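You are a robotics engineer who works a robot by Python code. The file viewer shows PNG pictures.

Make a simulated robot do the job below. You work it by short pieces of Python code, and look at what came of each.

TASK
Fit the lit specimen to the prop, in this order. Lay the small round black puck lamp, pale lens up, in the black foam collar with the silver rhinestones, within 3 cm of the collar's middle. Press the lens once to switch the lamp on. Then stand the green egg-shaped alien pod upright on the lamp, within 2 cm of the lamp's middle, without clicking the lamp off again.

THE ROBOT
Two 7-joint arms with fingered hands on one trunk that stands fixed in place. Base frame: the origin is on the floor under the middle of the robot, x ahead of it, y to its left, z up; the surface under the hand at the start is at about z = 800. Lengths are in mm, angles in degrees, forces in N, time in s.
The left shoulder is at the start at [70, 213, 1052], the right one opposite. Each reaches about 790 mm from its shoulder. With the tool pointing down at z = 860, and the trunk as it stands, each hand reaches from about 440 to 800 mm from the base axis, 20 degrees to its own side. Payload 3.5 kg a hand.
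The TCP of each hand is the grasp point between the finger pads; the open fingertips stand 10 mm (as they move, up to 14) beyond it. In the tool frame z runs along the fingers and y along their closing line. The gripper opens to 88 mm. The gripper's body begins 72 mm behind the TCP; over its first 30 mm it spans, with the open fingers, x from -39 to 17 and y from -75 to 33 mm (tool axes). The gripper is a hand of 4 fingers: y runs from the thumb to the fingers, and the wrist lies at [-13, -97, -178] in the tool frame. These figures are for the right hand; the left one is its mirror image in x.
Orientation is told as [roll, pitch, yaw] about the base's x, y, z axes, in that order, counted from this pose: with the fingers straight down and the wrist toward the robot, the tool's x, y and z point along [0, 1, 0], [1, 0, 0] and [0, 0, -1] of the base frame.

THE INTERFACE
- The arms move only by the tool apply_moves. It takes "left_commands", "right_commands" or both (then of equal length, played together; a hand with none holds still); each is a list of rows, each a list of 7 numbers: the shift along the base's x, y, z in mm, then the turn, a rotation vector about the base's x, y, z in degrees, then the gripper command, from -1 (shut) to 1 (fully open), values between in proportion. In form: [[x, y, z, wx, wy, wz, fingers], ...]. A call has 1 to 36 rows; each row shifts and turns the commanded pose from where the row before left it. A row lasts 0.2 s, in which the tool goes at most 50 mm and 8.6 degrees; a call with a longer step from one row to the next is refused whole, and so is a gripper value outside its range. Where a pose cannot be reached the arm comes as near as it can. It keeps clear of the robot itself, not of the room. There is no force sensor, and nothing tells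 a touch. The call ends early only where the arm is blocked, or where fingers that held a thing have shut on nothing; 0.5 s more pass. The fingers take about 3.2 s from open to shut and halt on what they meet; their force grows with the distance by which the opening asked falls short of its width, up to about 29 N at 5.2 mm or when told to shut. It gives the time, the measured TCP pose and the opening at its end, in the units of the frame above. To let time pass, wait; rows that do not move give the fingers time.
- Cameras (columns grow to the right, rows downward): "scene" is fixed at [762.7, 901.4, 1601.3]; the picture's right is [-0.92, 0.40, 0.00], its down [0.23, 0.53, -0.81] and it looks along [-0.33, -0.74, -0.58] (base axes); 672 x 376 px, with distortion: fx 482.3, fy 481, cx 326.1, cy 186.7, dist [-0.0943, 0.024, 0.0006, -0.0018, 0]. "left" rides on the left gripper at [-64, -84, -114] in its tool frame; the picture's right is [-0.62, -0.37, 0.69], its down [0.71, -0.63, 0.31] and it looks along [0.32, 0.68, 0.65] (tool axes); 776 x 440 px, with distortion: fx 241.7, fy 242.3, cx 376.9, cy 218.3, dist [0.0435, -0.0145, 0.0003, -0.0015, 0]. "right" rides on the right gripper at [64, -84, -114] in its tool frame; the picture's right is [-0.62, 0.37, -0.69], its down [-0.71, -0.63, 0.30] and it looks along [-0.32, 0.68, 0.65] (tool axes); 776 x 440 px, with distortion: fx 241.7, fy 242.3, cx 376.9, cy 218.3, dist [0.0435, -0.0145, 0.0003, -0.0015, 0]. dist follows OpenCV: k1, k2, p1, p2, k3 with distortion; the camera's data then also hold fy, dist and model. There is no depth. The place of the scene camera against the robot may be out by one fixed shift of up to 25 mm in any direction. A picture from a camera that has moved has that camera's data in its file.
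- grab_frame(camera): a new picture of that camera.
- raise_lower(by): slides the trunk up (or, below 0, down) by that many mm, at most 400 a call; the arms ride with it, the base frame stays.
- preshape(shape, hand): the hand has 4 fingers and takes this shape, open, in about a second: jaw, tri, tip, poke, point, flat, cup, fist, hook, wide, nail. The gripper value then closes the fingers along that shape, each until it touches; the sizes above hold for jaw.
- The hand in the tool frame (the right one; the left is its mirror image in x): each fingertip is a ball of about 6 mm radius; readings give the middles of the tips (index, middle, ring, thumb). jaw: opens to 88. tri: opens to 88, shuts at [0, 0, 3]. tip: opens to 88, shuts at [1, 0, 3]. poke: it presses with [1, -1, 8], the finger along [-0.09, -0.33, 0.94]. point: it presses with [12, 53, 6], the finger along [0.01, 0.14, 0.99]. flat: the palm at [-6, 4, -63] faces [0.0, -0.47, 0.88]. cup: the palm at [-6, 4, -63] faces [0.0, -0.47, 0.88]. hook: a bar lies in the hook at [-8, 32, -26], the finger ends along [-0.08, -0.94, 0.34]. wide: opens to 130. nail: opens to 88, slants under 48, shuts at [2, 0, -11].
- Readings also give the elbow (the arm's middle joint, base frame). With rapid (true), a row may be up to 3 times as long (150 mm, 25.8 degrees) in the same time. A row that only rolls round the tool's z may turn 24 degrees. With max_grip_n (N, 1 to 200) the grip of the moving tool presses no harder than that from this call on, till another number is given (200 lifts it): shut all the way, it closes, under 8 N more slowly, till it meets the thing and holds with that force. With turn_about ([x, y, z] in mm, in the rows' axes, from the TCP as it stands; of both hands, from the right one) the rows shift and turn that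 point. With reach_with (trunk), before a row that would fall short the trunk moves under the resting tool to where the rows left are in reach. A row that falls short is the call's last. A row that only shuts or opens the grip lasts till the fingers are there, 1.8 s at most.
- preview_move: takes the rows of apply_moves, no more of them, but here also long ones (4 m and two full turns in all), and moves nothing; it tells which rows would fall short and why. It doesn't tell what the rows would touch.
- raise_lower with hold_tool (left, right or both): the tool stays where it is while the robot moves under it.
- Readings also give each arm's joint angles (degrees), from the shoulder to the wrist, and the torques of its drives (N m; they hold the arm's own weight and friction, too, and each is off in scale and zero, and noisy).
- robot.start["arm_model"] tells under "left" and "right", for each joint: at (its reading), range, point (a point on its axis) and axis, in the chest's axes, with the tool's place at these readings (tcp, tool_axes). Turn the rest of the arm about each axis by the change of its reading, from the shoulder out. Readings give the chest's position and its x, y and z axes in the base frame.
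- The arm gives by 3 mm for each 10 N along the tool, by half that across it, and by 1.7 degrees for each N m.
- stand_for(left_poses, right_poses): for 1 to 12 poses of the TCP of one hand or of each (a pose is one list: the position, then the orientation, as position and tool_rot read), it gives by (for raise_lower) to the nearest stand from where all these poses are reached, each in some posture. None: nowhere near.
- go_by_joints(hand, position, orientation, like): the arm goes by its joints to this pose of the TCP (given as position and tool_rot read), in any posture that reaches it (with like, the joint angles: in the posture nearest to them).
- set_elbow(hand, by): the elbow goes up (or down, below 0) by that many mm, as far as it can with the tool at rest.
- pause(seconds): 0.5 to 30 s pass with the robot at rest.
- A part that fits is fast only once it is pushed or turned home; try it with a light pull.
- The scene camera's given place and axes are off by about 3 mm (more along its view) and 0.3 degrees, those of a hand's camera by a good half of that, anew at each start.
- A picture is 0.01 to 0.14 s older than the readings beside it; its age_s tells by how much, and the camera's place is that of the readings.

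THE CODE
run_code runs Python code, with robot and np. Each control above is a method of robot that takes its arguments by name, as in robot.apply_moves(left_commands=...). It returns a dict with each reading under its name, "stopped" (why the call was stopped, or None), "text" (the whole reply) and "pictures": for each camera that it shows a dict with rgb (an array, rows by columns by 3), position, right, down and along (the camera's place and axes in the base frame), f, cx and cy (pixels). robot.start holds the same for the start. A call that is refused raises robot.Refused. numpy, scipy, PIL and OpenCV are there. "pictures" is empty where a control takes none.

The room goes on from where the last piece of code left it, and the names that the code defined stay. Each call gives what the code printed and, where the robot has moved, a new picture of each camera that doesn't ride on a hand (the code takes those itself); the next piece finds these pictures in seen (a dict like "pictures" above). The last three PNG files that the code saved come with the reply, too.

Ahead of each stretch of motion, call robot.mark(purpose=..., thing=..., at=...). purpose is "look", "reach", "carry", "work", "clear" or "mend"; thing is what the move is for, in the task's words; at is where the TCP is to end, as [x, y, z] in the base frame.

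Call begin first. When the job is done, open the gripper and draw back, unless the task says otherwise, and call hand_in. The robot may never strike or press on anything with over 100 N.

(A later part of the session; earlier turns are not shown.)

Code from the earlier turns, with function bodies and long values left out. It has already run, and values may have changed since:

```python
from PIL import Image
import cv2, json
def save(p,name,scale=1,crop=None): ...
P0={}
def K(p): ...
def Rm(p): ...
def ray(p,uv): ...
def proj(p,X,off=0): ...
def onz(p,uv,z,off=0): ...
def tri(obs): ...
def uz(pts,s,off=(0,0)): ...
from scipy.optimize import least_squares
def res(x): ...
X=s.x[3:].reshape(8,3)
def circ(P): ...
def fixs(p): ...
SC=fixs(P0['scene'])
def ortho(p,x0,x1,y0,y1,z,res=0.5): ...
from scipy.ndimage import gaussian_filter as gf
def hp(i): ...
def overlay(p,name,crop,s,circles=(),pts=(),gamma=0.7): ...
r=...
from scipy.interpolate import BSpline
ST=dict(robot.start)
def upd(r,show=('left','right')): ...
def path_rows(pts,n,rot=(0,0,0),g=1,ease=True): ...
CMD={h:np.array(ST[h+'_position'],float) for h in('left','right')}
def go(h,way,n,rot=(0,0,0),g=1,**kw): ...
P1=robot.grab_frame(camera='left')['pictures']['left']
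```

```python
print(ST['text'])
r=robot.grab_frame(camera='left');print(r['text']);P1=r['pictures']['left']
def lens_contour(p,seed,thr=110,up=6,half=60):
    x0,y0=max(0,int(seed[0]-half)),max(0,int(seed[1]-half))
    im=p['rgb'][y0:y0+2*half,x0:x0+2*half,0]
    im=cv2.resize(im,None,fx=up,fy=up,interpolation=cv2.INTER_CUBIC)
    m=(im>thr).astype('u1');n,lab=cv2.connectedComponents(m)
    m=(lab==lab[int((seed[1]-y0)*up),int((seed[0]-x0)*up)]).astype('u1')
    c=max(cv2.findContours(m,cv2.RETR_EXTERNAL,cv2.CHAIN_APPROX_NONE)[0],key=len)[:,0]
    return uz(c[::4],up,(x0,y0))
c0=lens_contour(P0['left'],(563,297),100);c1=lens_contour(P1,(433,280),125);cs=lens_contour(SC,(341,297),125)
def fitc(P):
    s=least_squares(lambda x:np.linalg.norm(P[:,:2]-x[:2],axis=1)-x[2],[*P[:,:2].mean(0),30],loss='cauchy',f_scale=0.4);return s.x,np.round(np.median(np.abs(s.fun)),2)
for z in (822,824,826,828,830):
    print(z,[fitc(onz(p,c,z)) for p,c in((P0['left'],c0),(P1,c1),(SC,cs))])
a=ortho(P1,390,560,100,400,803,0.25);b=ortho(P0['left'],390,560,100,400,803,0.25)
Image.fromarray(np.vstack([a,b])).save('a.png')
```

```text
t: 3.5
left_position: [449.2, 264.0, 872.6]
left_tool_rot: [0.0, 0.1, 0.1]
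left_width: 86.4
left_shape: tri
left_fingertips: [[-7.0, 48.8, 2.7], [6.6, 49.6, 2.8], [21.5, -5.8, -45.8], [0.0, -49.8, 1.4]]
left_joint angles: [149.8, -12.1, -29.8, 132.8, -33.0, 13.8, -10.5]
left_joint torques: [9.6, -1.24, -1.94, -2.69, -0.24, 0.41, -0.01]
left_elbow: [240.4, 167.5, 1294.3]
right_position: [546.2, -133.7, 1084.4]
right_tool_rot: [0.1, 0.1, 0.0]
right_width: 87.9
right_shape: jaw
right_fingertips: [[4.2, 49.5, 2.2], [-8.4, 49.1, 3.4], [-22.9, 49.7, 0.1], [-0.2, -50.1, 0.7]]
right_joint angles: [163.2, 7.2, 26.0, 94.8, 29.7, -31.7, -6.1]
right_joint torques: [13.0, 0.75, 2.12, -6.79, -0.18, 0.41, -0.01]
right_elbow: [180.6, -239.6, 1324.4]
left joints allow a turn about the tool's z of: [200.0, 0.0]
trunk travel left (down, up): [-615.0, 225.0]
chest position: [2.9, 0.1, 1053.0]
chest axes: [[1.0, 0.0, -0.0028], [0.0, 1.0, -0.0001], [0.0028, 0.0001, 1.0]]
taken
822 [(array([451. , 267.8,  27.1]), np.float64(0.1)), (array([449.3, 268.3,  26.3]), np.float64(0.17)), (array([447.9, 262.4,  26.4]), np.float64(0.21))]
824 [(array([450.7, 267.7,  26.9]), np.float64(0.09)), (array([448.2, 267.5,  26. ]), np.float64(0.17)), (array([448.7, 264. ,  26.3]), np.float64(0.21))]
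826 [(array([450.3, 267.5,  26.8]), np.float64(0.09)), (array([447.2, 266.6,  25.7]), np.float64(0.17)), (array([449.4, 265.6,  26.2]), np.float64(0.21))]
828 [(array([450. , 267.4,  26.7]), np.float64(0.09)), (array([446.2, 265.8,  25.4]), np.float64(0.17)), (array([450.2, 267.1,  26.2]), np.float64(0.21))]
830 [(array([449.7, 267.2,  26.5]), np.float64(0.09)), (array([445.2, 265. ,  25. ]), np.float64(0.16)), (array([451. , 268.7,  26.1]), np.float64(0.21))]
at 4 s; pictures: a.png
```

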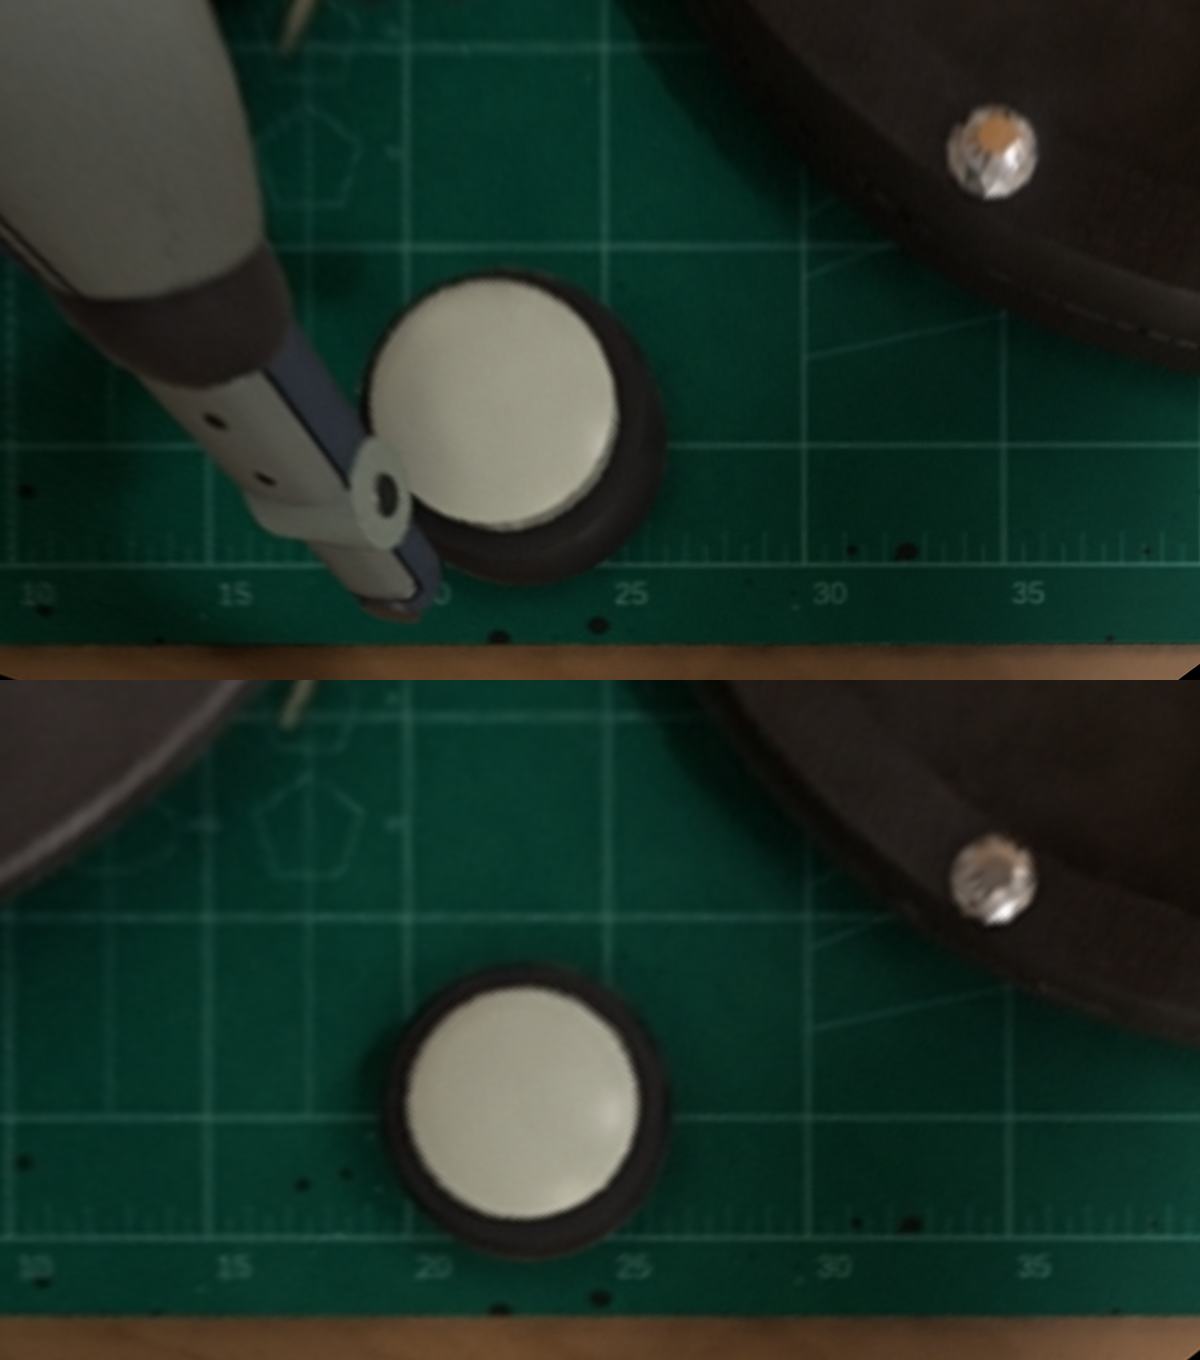

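```python
print(robot.preview_move(left_commands=[[-1,3,-56,0,0,0,1]])['text'])
robot.mark(purpose='reach',thing='puck lamp',at=[448.3,267,816])
CMD['left']=np.array(ST['left_position'])
go('left',[[448.3,267,845],[448.3,267,816]],5)
P2=robot.grab_frame(camera='left')['pictures']['left']
overlay(P2,'a.png',(280,130,560,400),4,[(448,267,802.5,35),(448,267,820,34),(448,267,825,26)]);
```

```text
every row is in reach
left fingertips at the last pose, as now bent (base frame): [[497.0, 263.0, 816.0], [498.0, 277.0, 815.0], [442.0, 291.0, 864.0], [398.0, 270.0, 817.0]]
t 4.8 stopped None
left [448.4, 268.4, 817.9] [0.0, 0.1, 0.1] 86.4 [[-7.0, 48.8, 2.7], [6.6, 49.6, 2.8], [21.5, -5.8, -45.8], [0.0, -49.8, 1.4]] 
   q [139.3, -8.0, -27.9, 131.6, -32.0, 24.0, -12.9] tau [10.59, -0.99, -1.87, -2.12, -0.18, 0.41, 0.03]
at 5 s; pictures: scene, a.png
```

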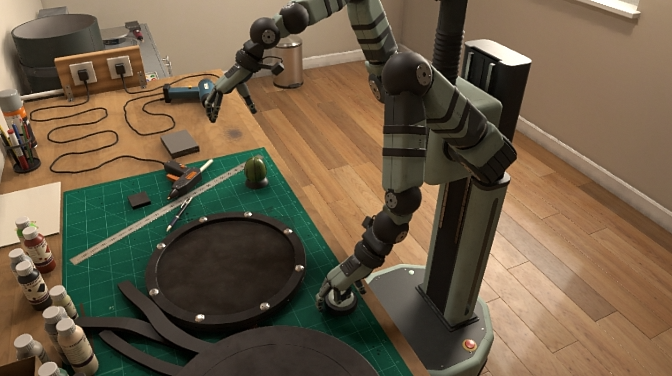

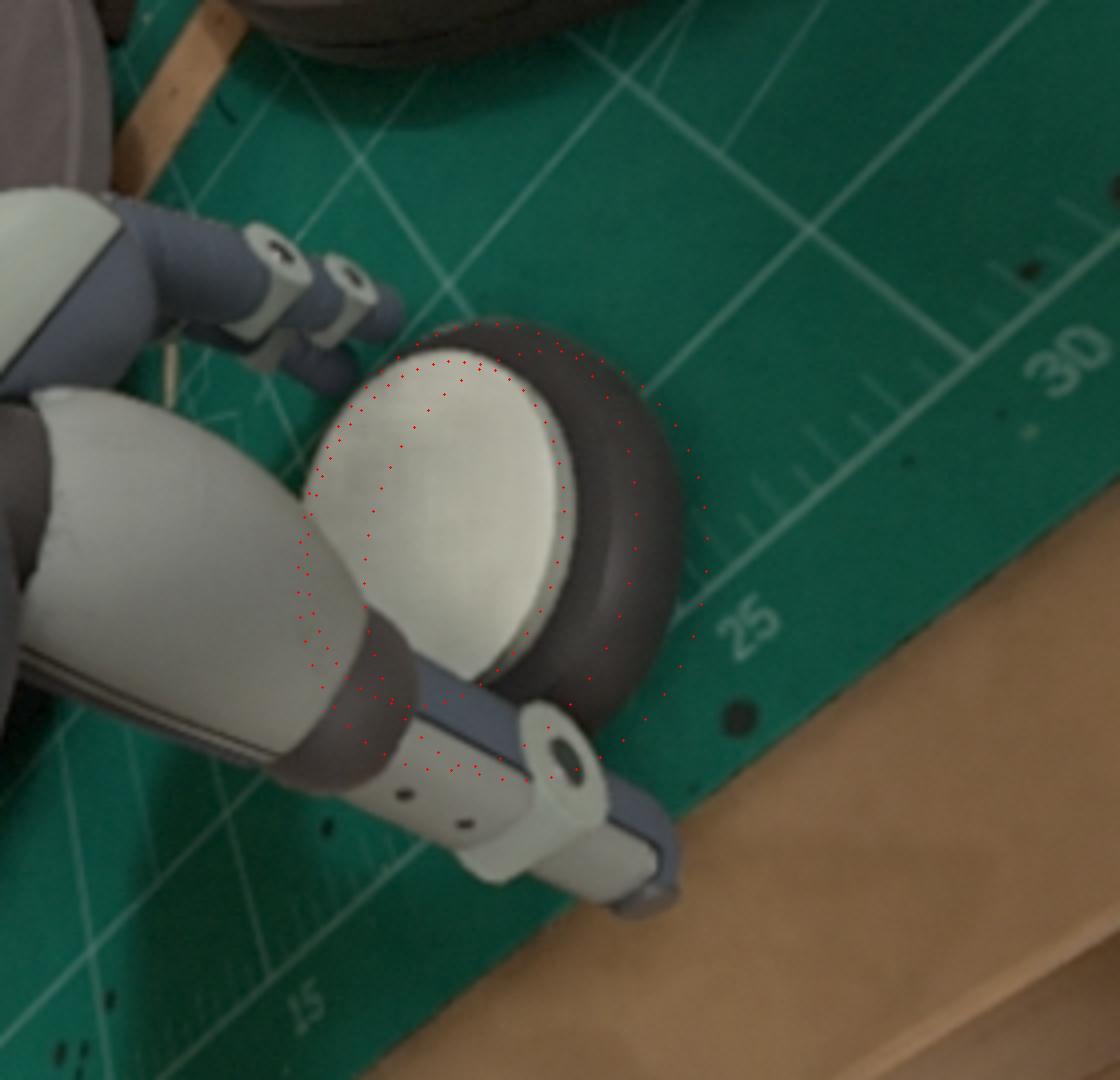

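```python
CAMT={}
for h in('left','right'):
    CAMT[h]=Rm(P0[h])@(np.array(robot.start[h+'_position'])-P0[h]['position'])
def tcp_from(p,h): return p['position']+Rm(p).T@CAMT[h]
print(tcp_from(P1,'left'),tcp_from(P2,'left'))
r=robot.grab_frame(camera='left');print(r.keys());P2=r['pictures']['left'];print(tcp_from(P2,'left'))
c2=lens_contour(P2,(390,258),125,half=80)
for z in (822,824,826,828,830):
    print(z,[fitc(onz(p,c,z)) for p,c in((P0['left'],c0),(P1,c1),(P2,c2))])
overlay(P2,'a.png',(330,190,480,340),7,[(448.5,267,803,34),(448.5,267,820,34),(448.5,267,825,26)]);
a=ortho(P2,390,560,100,400,803,0.25);b=ortho(P1,390,560,100,400,803,0.25)
Image.fromarray(np.vstack([a,b])).save('b.png')
```

```text
[447.6 265.8 871.8] [448.2 269.1 817.3]
dict_keys(['stopped', 'text', 'taken', 'pictures'])
[448.2 269.1 817.3]
822 [(array([451. , 267.8,  27.1]), np.float64(0.1)), (array([449.3, 268.3,  26.3]), np.float64(0.17)), (array([452.2, 268.8,  26.5]), np.float64(0.26))]
824 [(array([450.7, 267.7,  26.9]), np.float64(0.09)), (array([448.2, 267.5,  26. ]), np.float64(0.17)), (array([450.6, 267.6,  26. ]), np.float64(0.25))]
826 [(array([450.3, 267.5,  26.8]), np.float64(0.09)), (array([447.2, 266.6,  25.7]), np.float64(0.17)), (array([449.1, 266.4,  25.5]), np.float64(0.25))]
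828 [(array([450. , 267.4,  26.7]), np.float64(0.09)), (array([446.2, 265.8,  25.4]), np.float64(0.17)), (array([447.5, 265.2,  25. ]), np.float64(0.25))]
830 [(array([449.7, 267.2,  26.5]), np.float64(0.09)), (array([445.2, 265. ,  25. ]), np.float64(0.16)), (array([445.9, 264.1,  24.6]), np.float64(0.25))]
at 5 s; pictures: a.png, b.png
```

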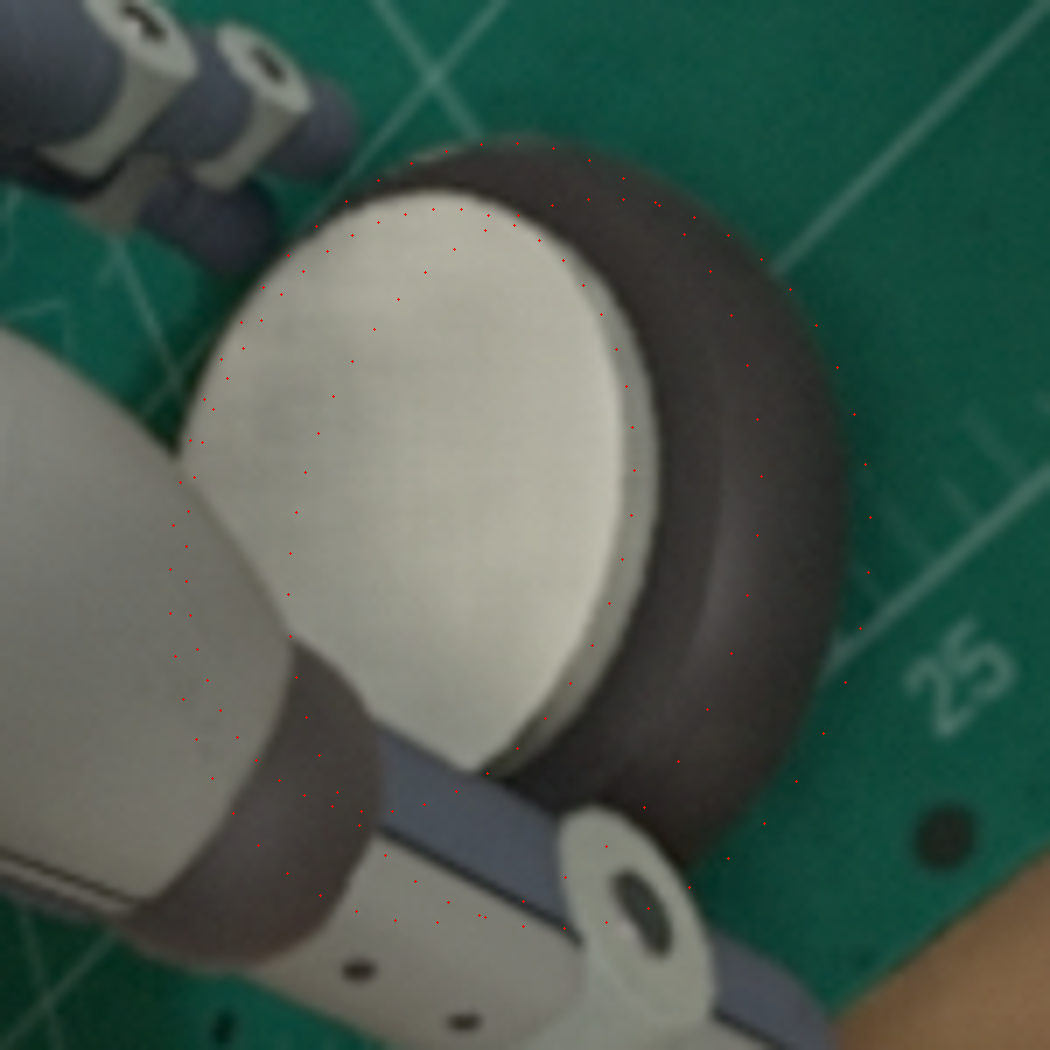

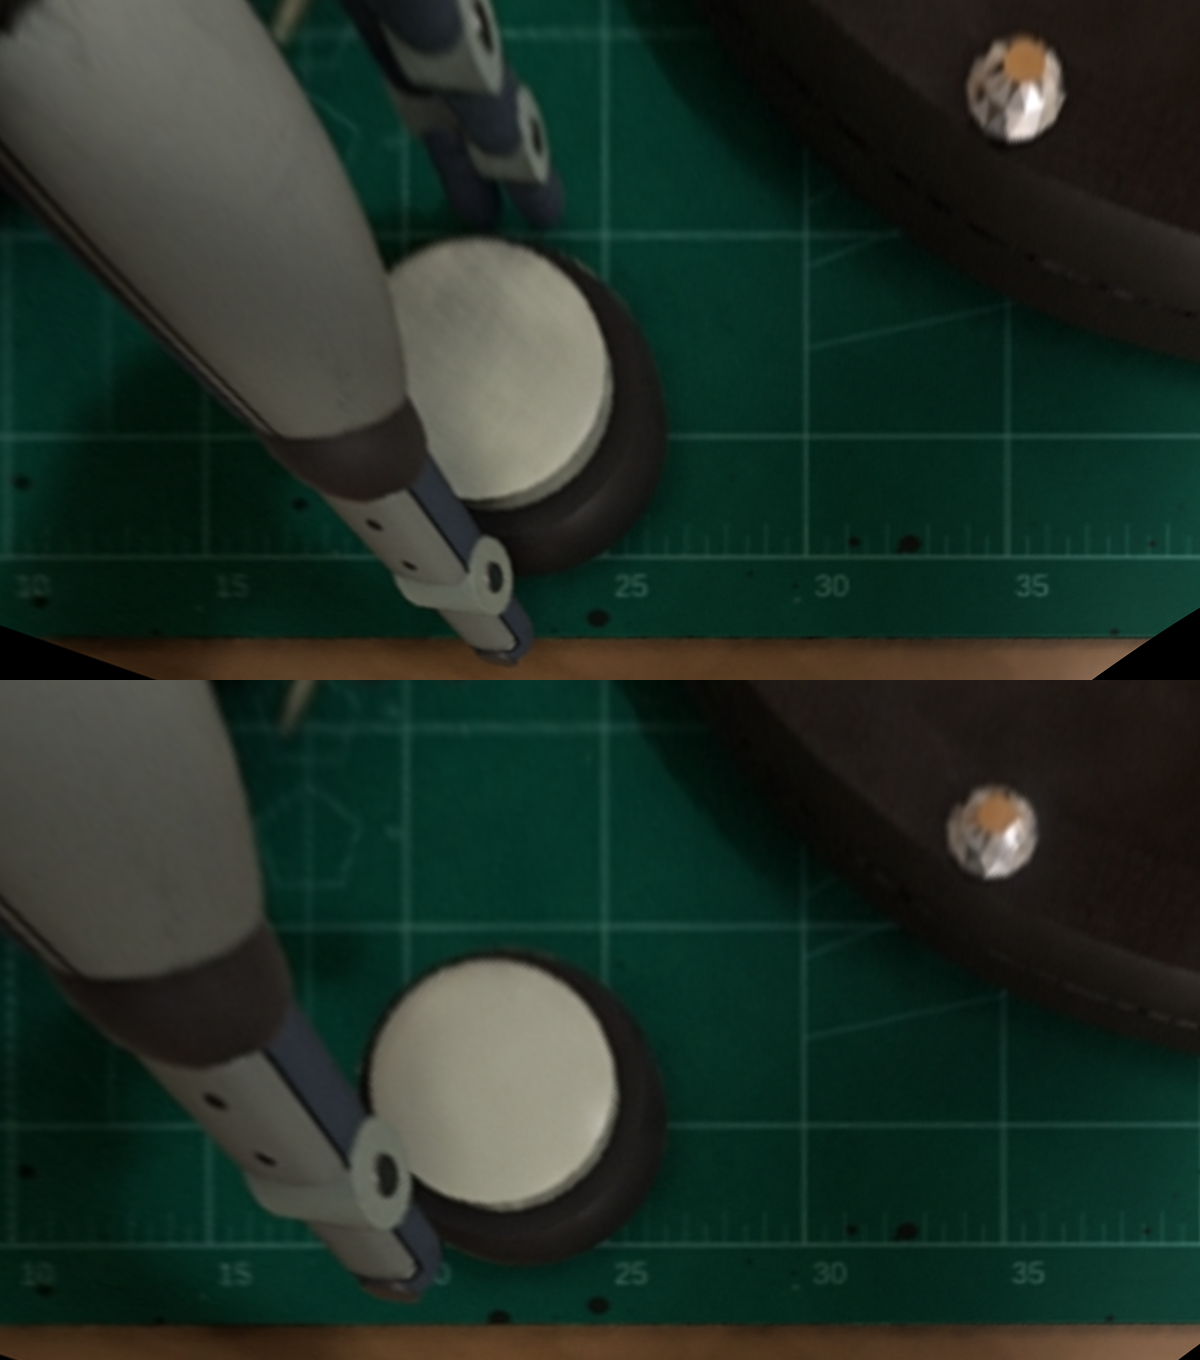

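```python
robot.mark(purpose='reach',thing='puck lamp',at=[449.4,267.4,816])
r=upd(robot.apply_moves(left_commands=[[1,-1,-1.5,0,0,0,0.8],[0,0,0,0,0,0,-1]],max_grip_n=12),('left',))
print(r['text'])
P3=robot.grab_frame(camera='left')['pictures']['left']
overlay(P3,'a.png',(280,130,560,400),4,[(449.5,267,825,26)]);
```

```text
t 7.3 stopped None
left [447.7, 268.0, 815.1] [-0.1, 0.0, 0.1] 71.3 [[-6.9, 39.8, 5.0], [7.7, 39.6, 2.8], [21.2, -4.8, -53.2], [-0.2, -39.1, 2.6]] 
   q [138.9, -8.1, -27.6, 131.5, -31.8, 24.6, -12.6] tau [9.48, -1.71, -1.5, -1.47, -0.18, 0.1, 0.01]
t: 7.3
left_position: [447.7, 268.0, 815.1]
left_tool_rot: [-0.1, 0.0, 0.1]
left_width: 71.3
left_shape: tri
left_fingertips: [[-6.9, 39.8, 5.0], [7.7, 39.6, 2.8], [21.2, -4.8, -53.2], [-0.2, -39.1, 2.6]]
left_joint angles: [138.9, -8.1, -27.6, 131.5, -31.8, 24.6, -12.6]
left_joint torques: [9.48, -1.71, -1.5, -1.47, -0.18, 0.1, 0.01]
left_elbow: [281.9, 186.4, 1258.4]
right_position: [546.1, -133.7, 1084.4]
right_tool_rot: [0.1, 0.1, 0.0]
right_width: 87.9
right_shape: jaw
right_fingertips: [[4.2, 49.5, 2.2], [-8.4, 49.1, 3.4], [-22.9, 49.7, 0.1], [-0.2, -50.1, 0.7]]
right_joint angles: [163.2, 7.3, 26.0, 94.8, 29.7, -31.7, -6.1]
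right_joint torques: [13.21, 1.06, 2.2, -6.77, -0.16, 0.39, 0.01]
right_elbow: [180.6, -239.6, 1324.4]
left joints allow a turn about the tool's z of: [200.0, -10.0]
trunk travel left (down, up): [-615.0, 225.0]
chest position: [2.9, 0.2, 1053.0]
chest axes: [[1.0, 0.0, -0.0028], [0.0, 1.0, -0.0002], [0.0028, 0.0002, 1.0]]
at 7 s; pictures: scene, a.png
```

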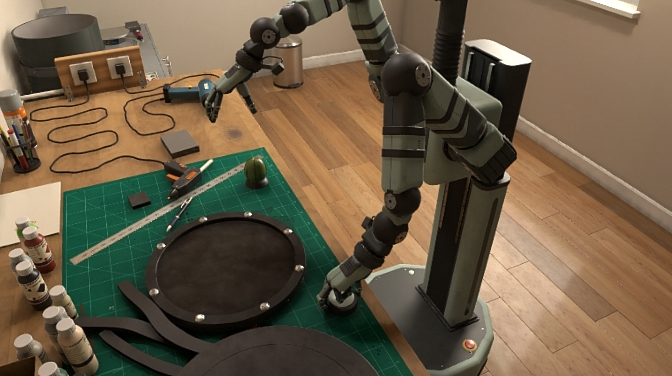

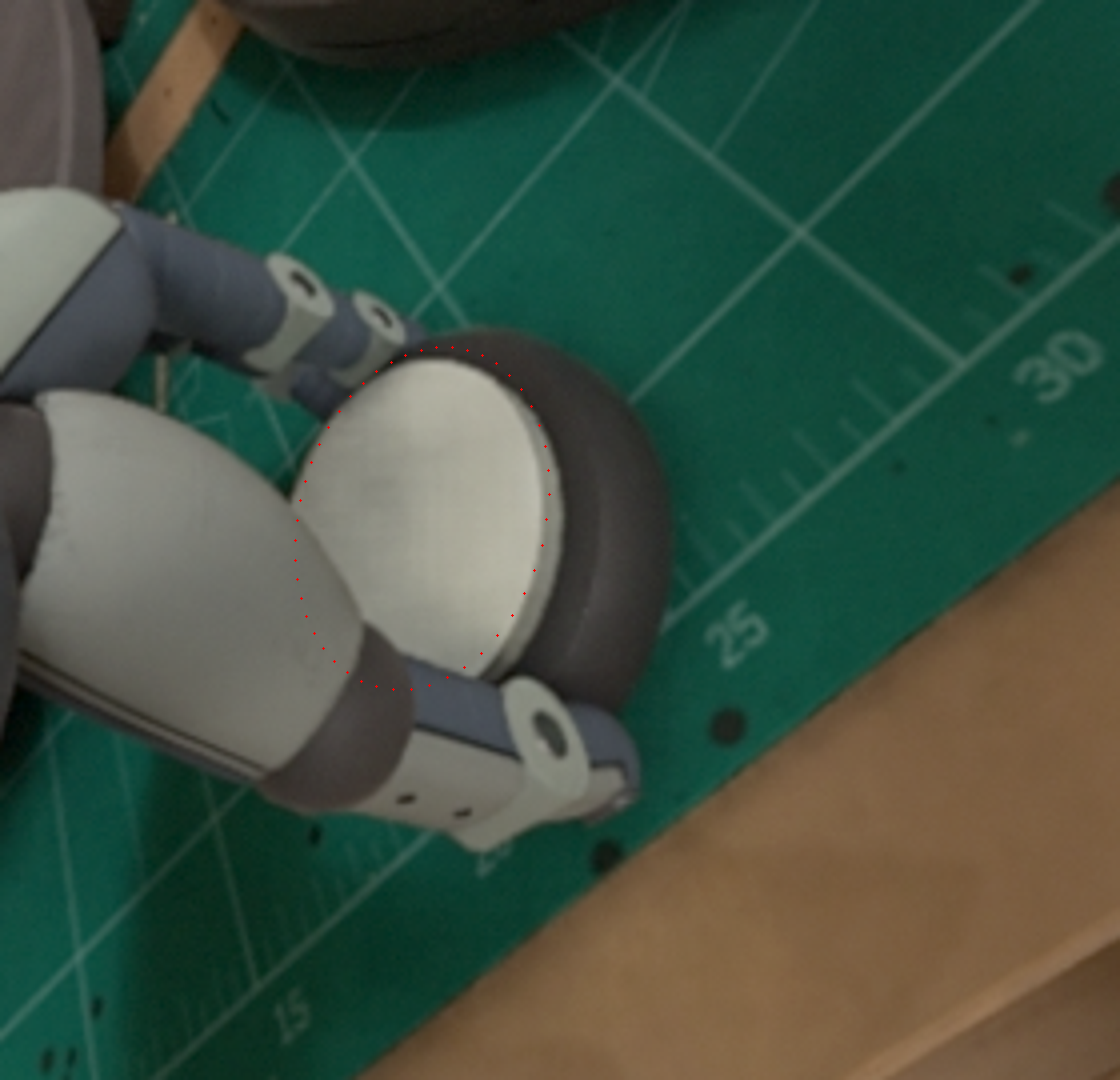

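```python
CMD['left']=np.array([448.5,267.5,815.0])
way=[[448.5,267.5,885],[546,168,895],[644.4,68.2,885],[644.4,68.2,841]]
print(robot.preview_move(left_commands=path_rows([CMD['left'],*way],13,(0,0,-20),-1))['text'])
robot.mark(purpose='carry',thing='puck lamp',at=[644.4,68.2,831])
go('left',way,13,(0,0,-20),-1)
P4=robot.grab_frame(camera='left')['pictures']['left']
print(tcp_from(P4,'left'))
overlay(P4,'a.png',(0,0,776,440),2,[(644.4,68.2,851,26),(644.4,68.2,832.5,168.3)],X);
overlay(P4,'b.png',(280,130,560,400),4,[]);
```

```text
every row is in reach
left fingertips at the last pose, as now bent (base frame): [[680.0, 49.0, 837.0], [684.0, 64.0, 839.0], [647.0, 91.0, 896.0], [608.0, 83.0, 839.0]]
t 11.1 stopped None
left [642.8, 69.5, 842.8] [-0.1, -0.2, -19.9] 71.2 [[-6.9, 39.8, 5.0], [7.7, 39.6, 2.8], [20.2, -4.0, -55.9], [-0.2, -39.1, 2.6]] 
   q [126.2, -11.9, 1.2, 78.0, -10.7, -9.9, -2.0] tau [14.53, 1.85, -0.56, -5.01, -0.12, 0.38, -0.02]
[643.7  68.3 841.6]
at 11 s; pictures: scene, a.png, b.png
```

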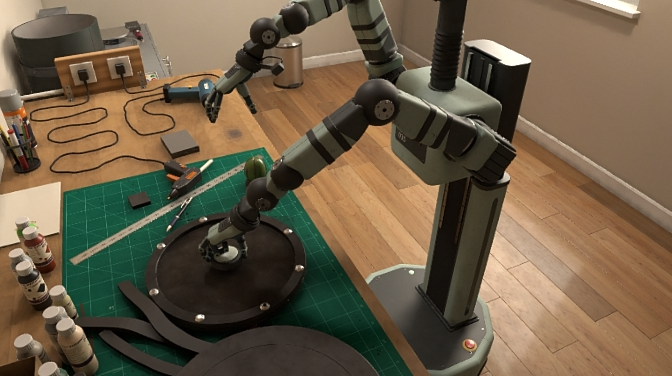

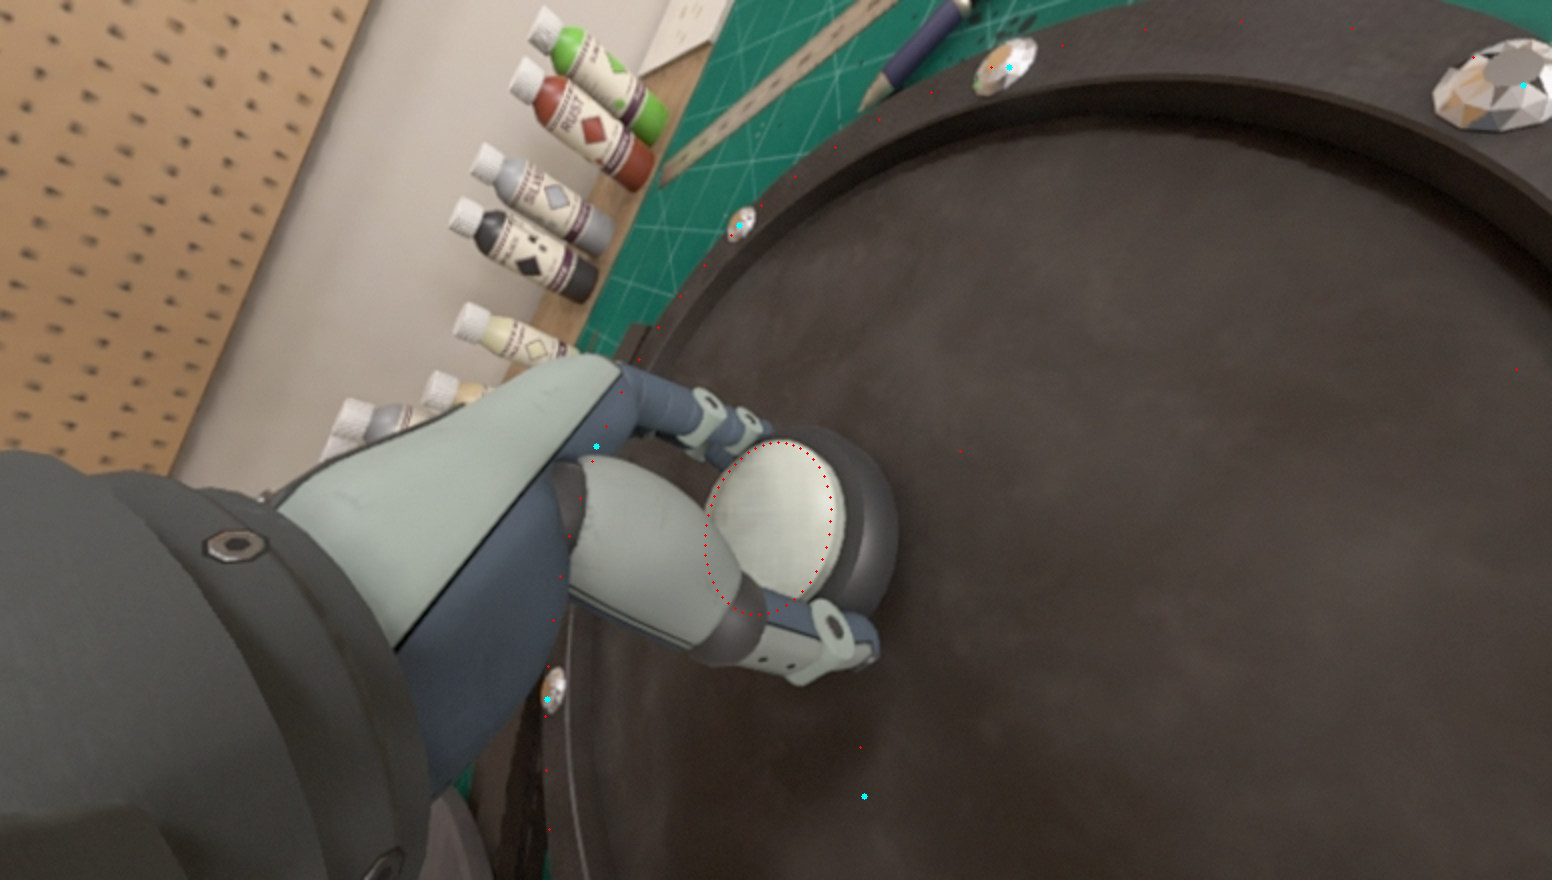

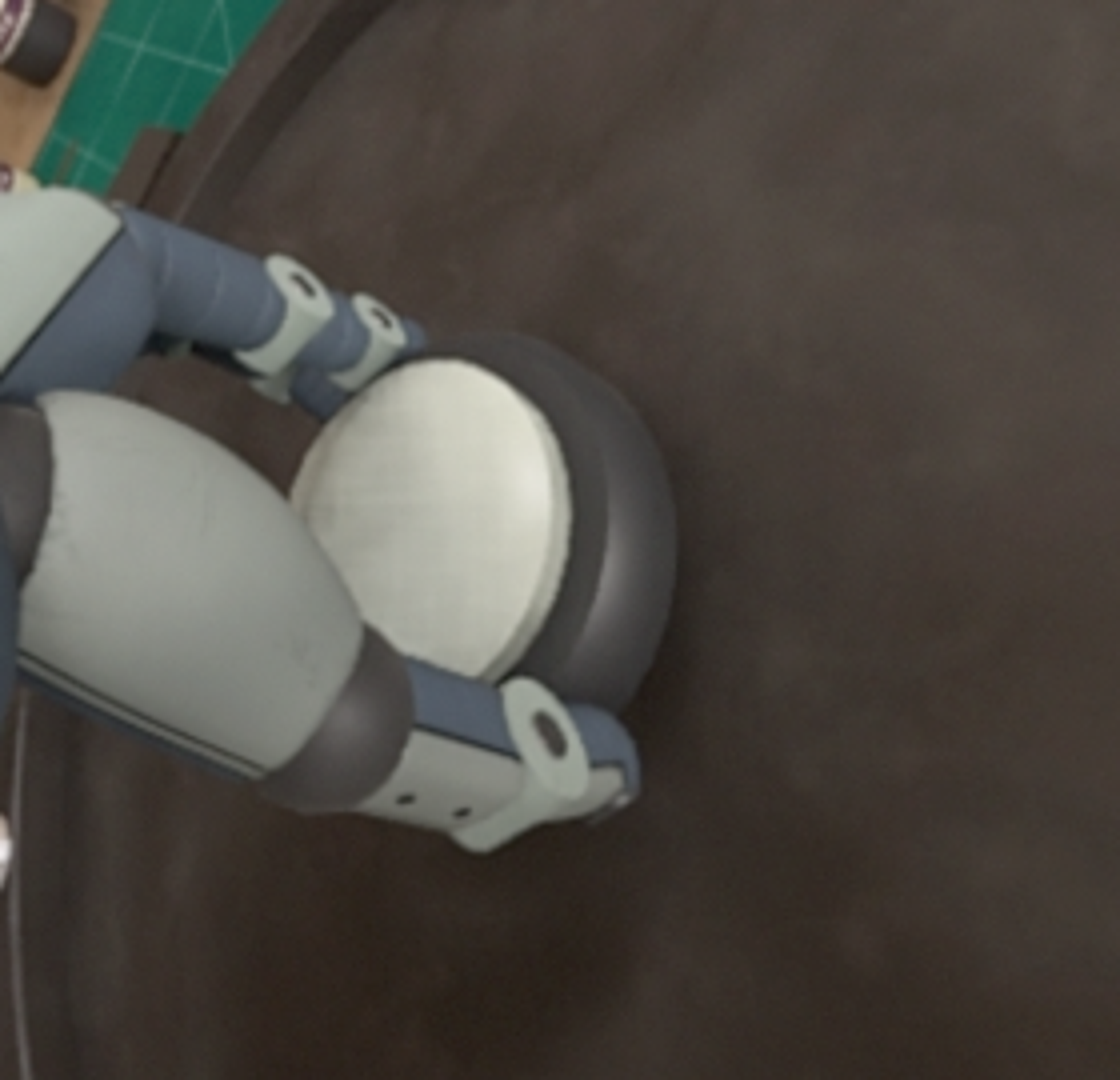

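```python
for z in range(814,826,1):
    a,b,c=[hp(ortho(p,550,730,-45,30,z,0.7))[10:-10,10:-10].ravel() for p in (P4,P0['left'],P0['right'])]
    print(z,*['%.3f'%np.corrcoef(u,v)[0,1] for u,v in((a,b),(a,c),(b,c))])
robot.mark(purpose='carry',thing='puck lamp',at=[644.4,68.2,831])
go('left',[[644.4,68.2,829.5]],4,g=-1)
P5=robot.grab_frame(camera='left')['pictures']['left']
print(tcp_from(P5,'left'))
overlay(P5,'b.png',(280,130,560,400),4,[]);
```

```text
814 0.943 0.631 0.598
815 0.955 0.692 0.677
816 0.961 0.749 0.747
817 0.959 0.799 0.802
818 0.948 0.842 0.842
819 0.931 0.873 0.860
820 0.908 0.890 0.852
821 0.877 0.889 0.824
822 0.844 0.873 0.777
823 0.809 0.841 0.710
824 0.769 0.794 0.635
825 0.730 0.737 0.555
t 12.3 stopped None
left [644.5, 69.4, 829.9] [-0.1, -0.1, -19.9] 71.2 [[-6.9, 39.8, 5.0], [7.7, 39.6, 2.8], [20.2, -4.0, -55.9], [-0.2, -39.1, 2.6]] 
   q [124.6, -11.8, 1.0, 77.4, -10.6, -9.0, -2.4] tau [14.86, 1.54, -0.41, -4.94, -0.06, 0.53, -0.02]
[643.8  71.6 830.6]
at 12 s; pictures: scene, b.png
```

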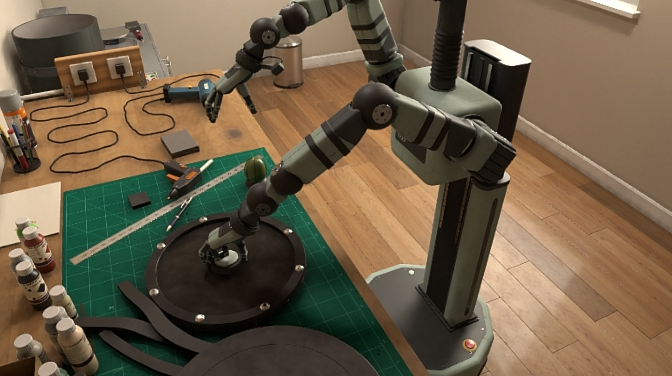

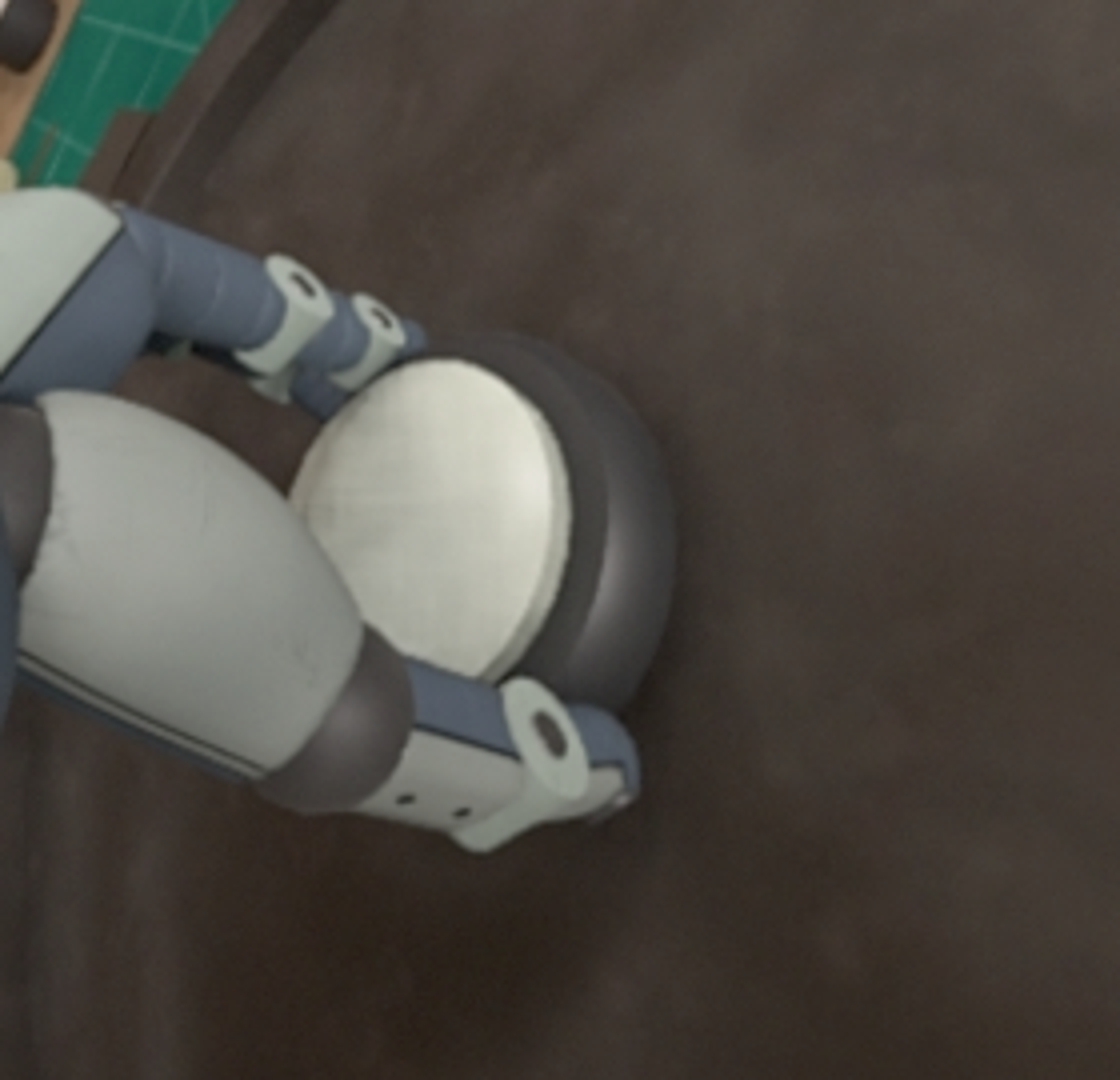

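```python
robot.mark(purpose='carry',thing='puck lamp',at=[644.4,68.2,828])
go('left',[[644.4,68.2,827]],2,g=-1)
P6=robot.grab_frame(camera='left')['pictures']['left']
print(tcp_from(P6,'left'))
overlay(P6,'b.png',(280,130,560,400),4,[]);
```

```text
t 13.0 stopped None
left [644.7, 70.6, 828.6] [-0.1, -0.1, -19.9] 71.2 [[-5.9, 39.6, 4.9], [7.7, 39.6, 2.8], [20.2, -4.0, -55.9], [-0.2, -39.1, 2.6]] 
   q [124.2, -11.9, 1.0, 77.2, -10.5, -8.8, -2.4] tau [14.5, 1.77, -0.47, -4.77, -0.17, 0.43, -0.03]
[644.8  69.9 827.3]
at 13 s; pictures: scene, b.png
```

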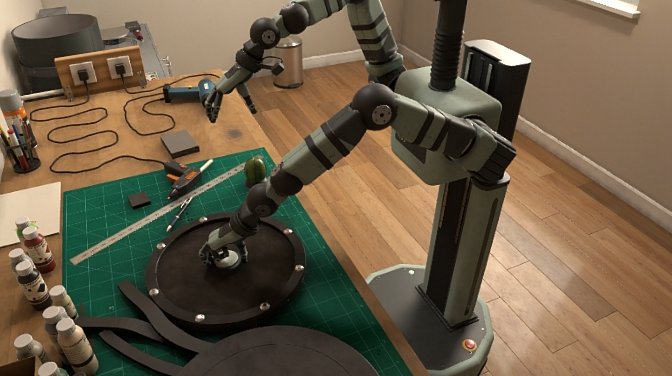

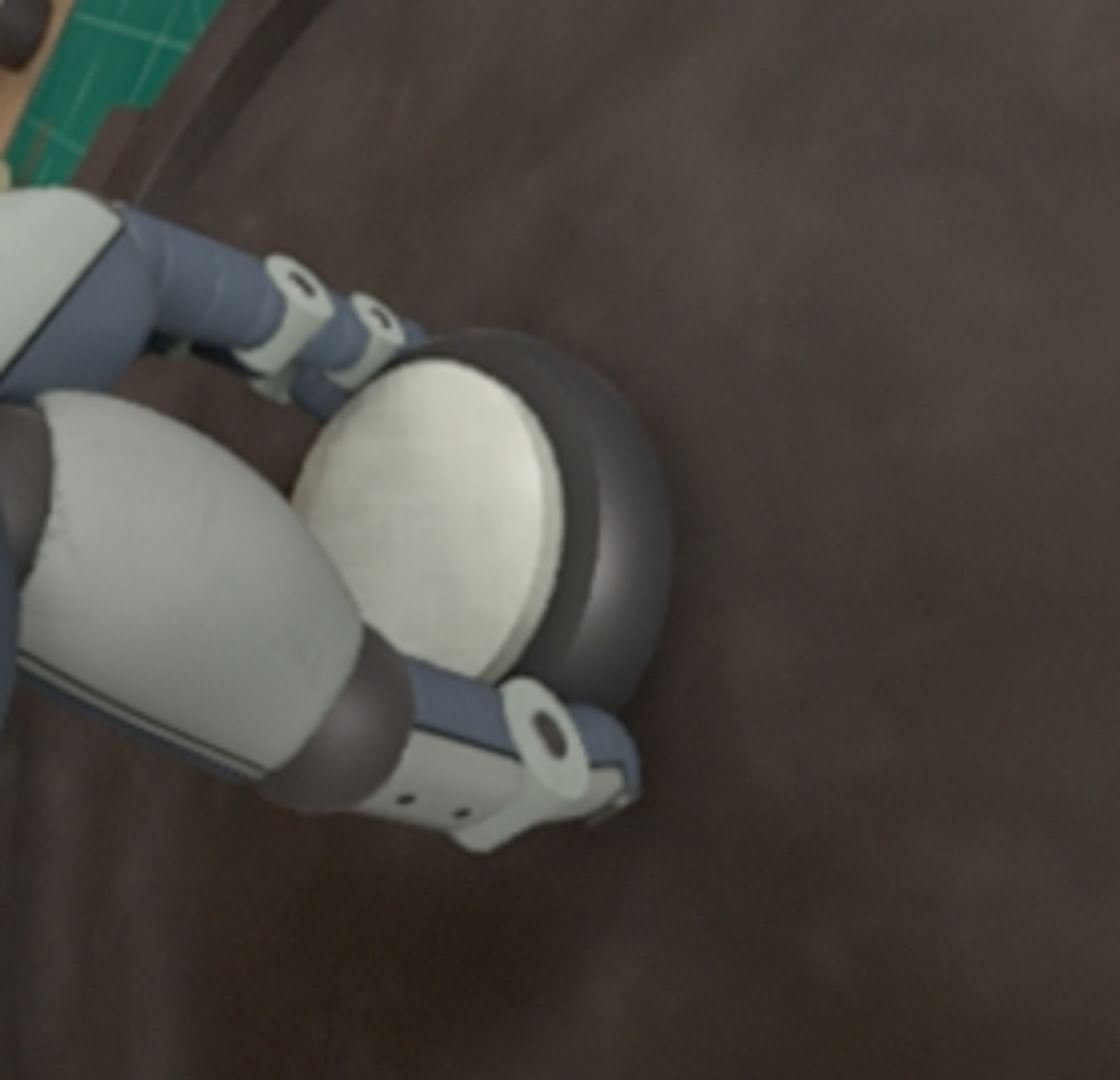

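```python
robot.mark(purpose='clear',thing='puck lamp',at=[644.4,68.2,876])
rows=[[0,0,0,0,0,0,1]]+path_rows([CMD['left'],[644.4,68.2,875]],4,g=1)
upd(robot.apply_moves(left_commands=rows),('left',));CMD['left']=np.array([644.4,68.2,875])
P7=robot.grab_frame(camera='left')['pictures']['left']
robot.mark(purpose='reach',thing='lens of the puck lamp',at=[644.4,69,852])
upd(robot.preshape(shape='poke',hand='left'),('left',))
P8=robot.grab_frame(camera='left')['pictures']['left']
R8=robot.grab_frame(camera='right')['pictures']['right']
S8=fixs(robot.grab_frame(camera='scene')['pictures']['scene'])
overlay(P7,'a.png',(280,130,560,400),4,[(645,69,838,26)]);
overlay(P8,'b.png',(280,130,560,400),4,[(645,69,838,26)]);
overlay(R8,'c.png',(0,0,320,300),4,[(645,69,838,26)]);
```

```text
t 15.6 stopped None
left [644.4, 69.4, 877.1] [-0.1, -0.1, -19.9] 86.3 [[-7.8, 48.8, 2.0], [9.0, 49.7, 2.7], [20.7, -6.2, -46.5], [0.1, -49.5, 0.2]] 
   q [130.0, -11.4, 1.6, 77.6, -11.2, -14.0, -1.6] tau [13.89, 1.93, -0.53, -4.97, -0.06, 0.4, -0.03]
t 17.2 stopped None
left [644.4, 69.6, 876.9] [-0.1, -0.1, -19.9] 0.2 [[-1.0, 4.6, 3.5], [8.1, -3.6, -35.8], [21.4, -5.7, -42.6], [-9.5, 0.3, -31.7]] 
   q [130.0, -11.4, 1.6, 77.7, -11.3, -13.9, -1.6] tau [14.56, 1.51, -0.46, -4.89, 0.0, 0.3, -0.01]
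at 17 s; pictures: scene, a.png, b.png, c.png
```

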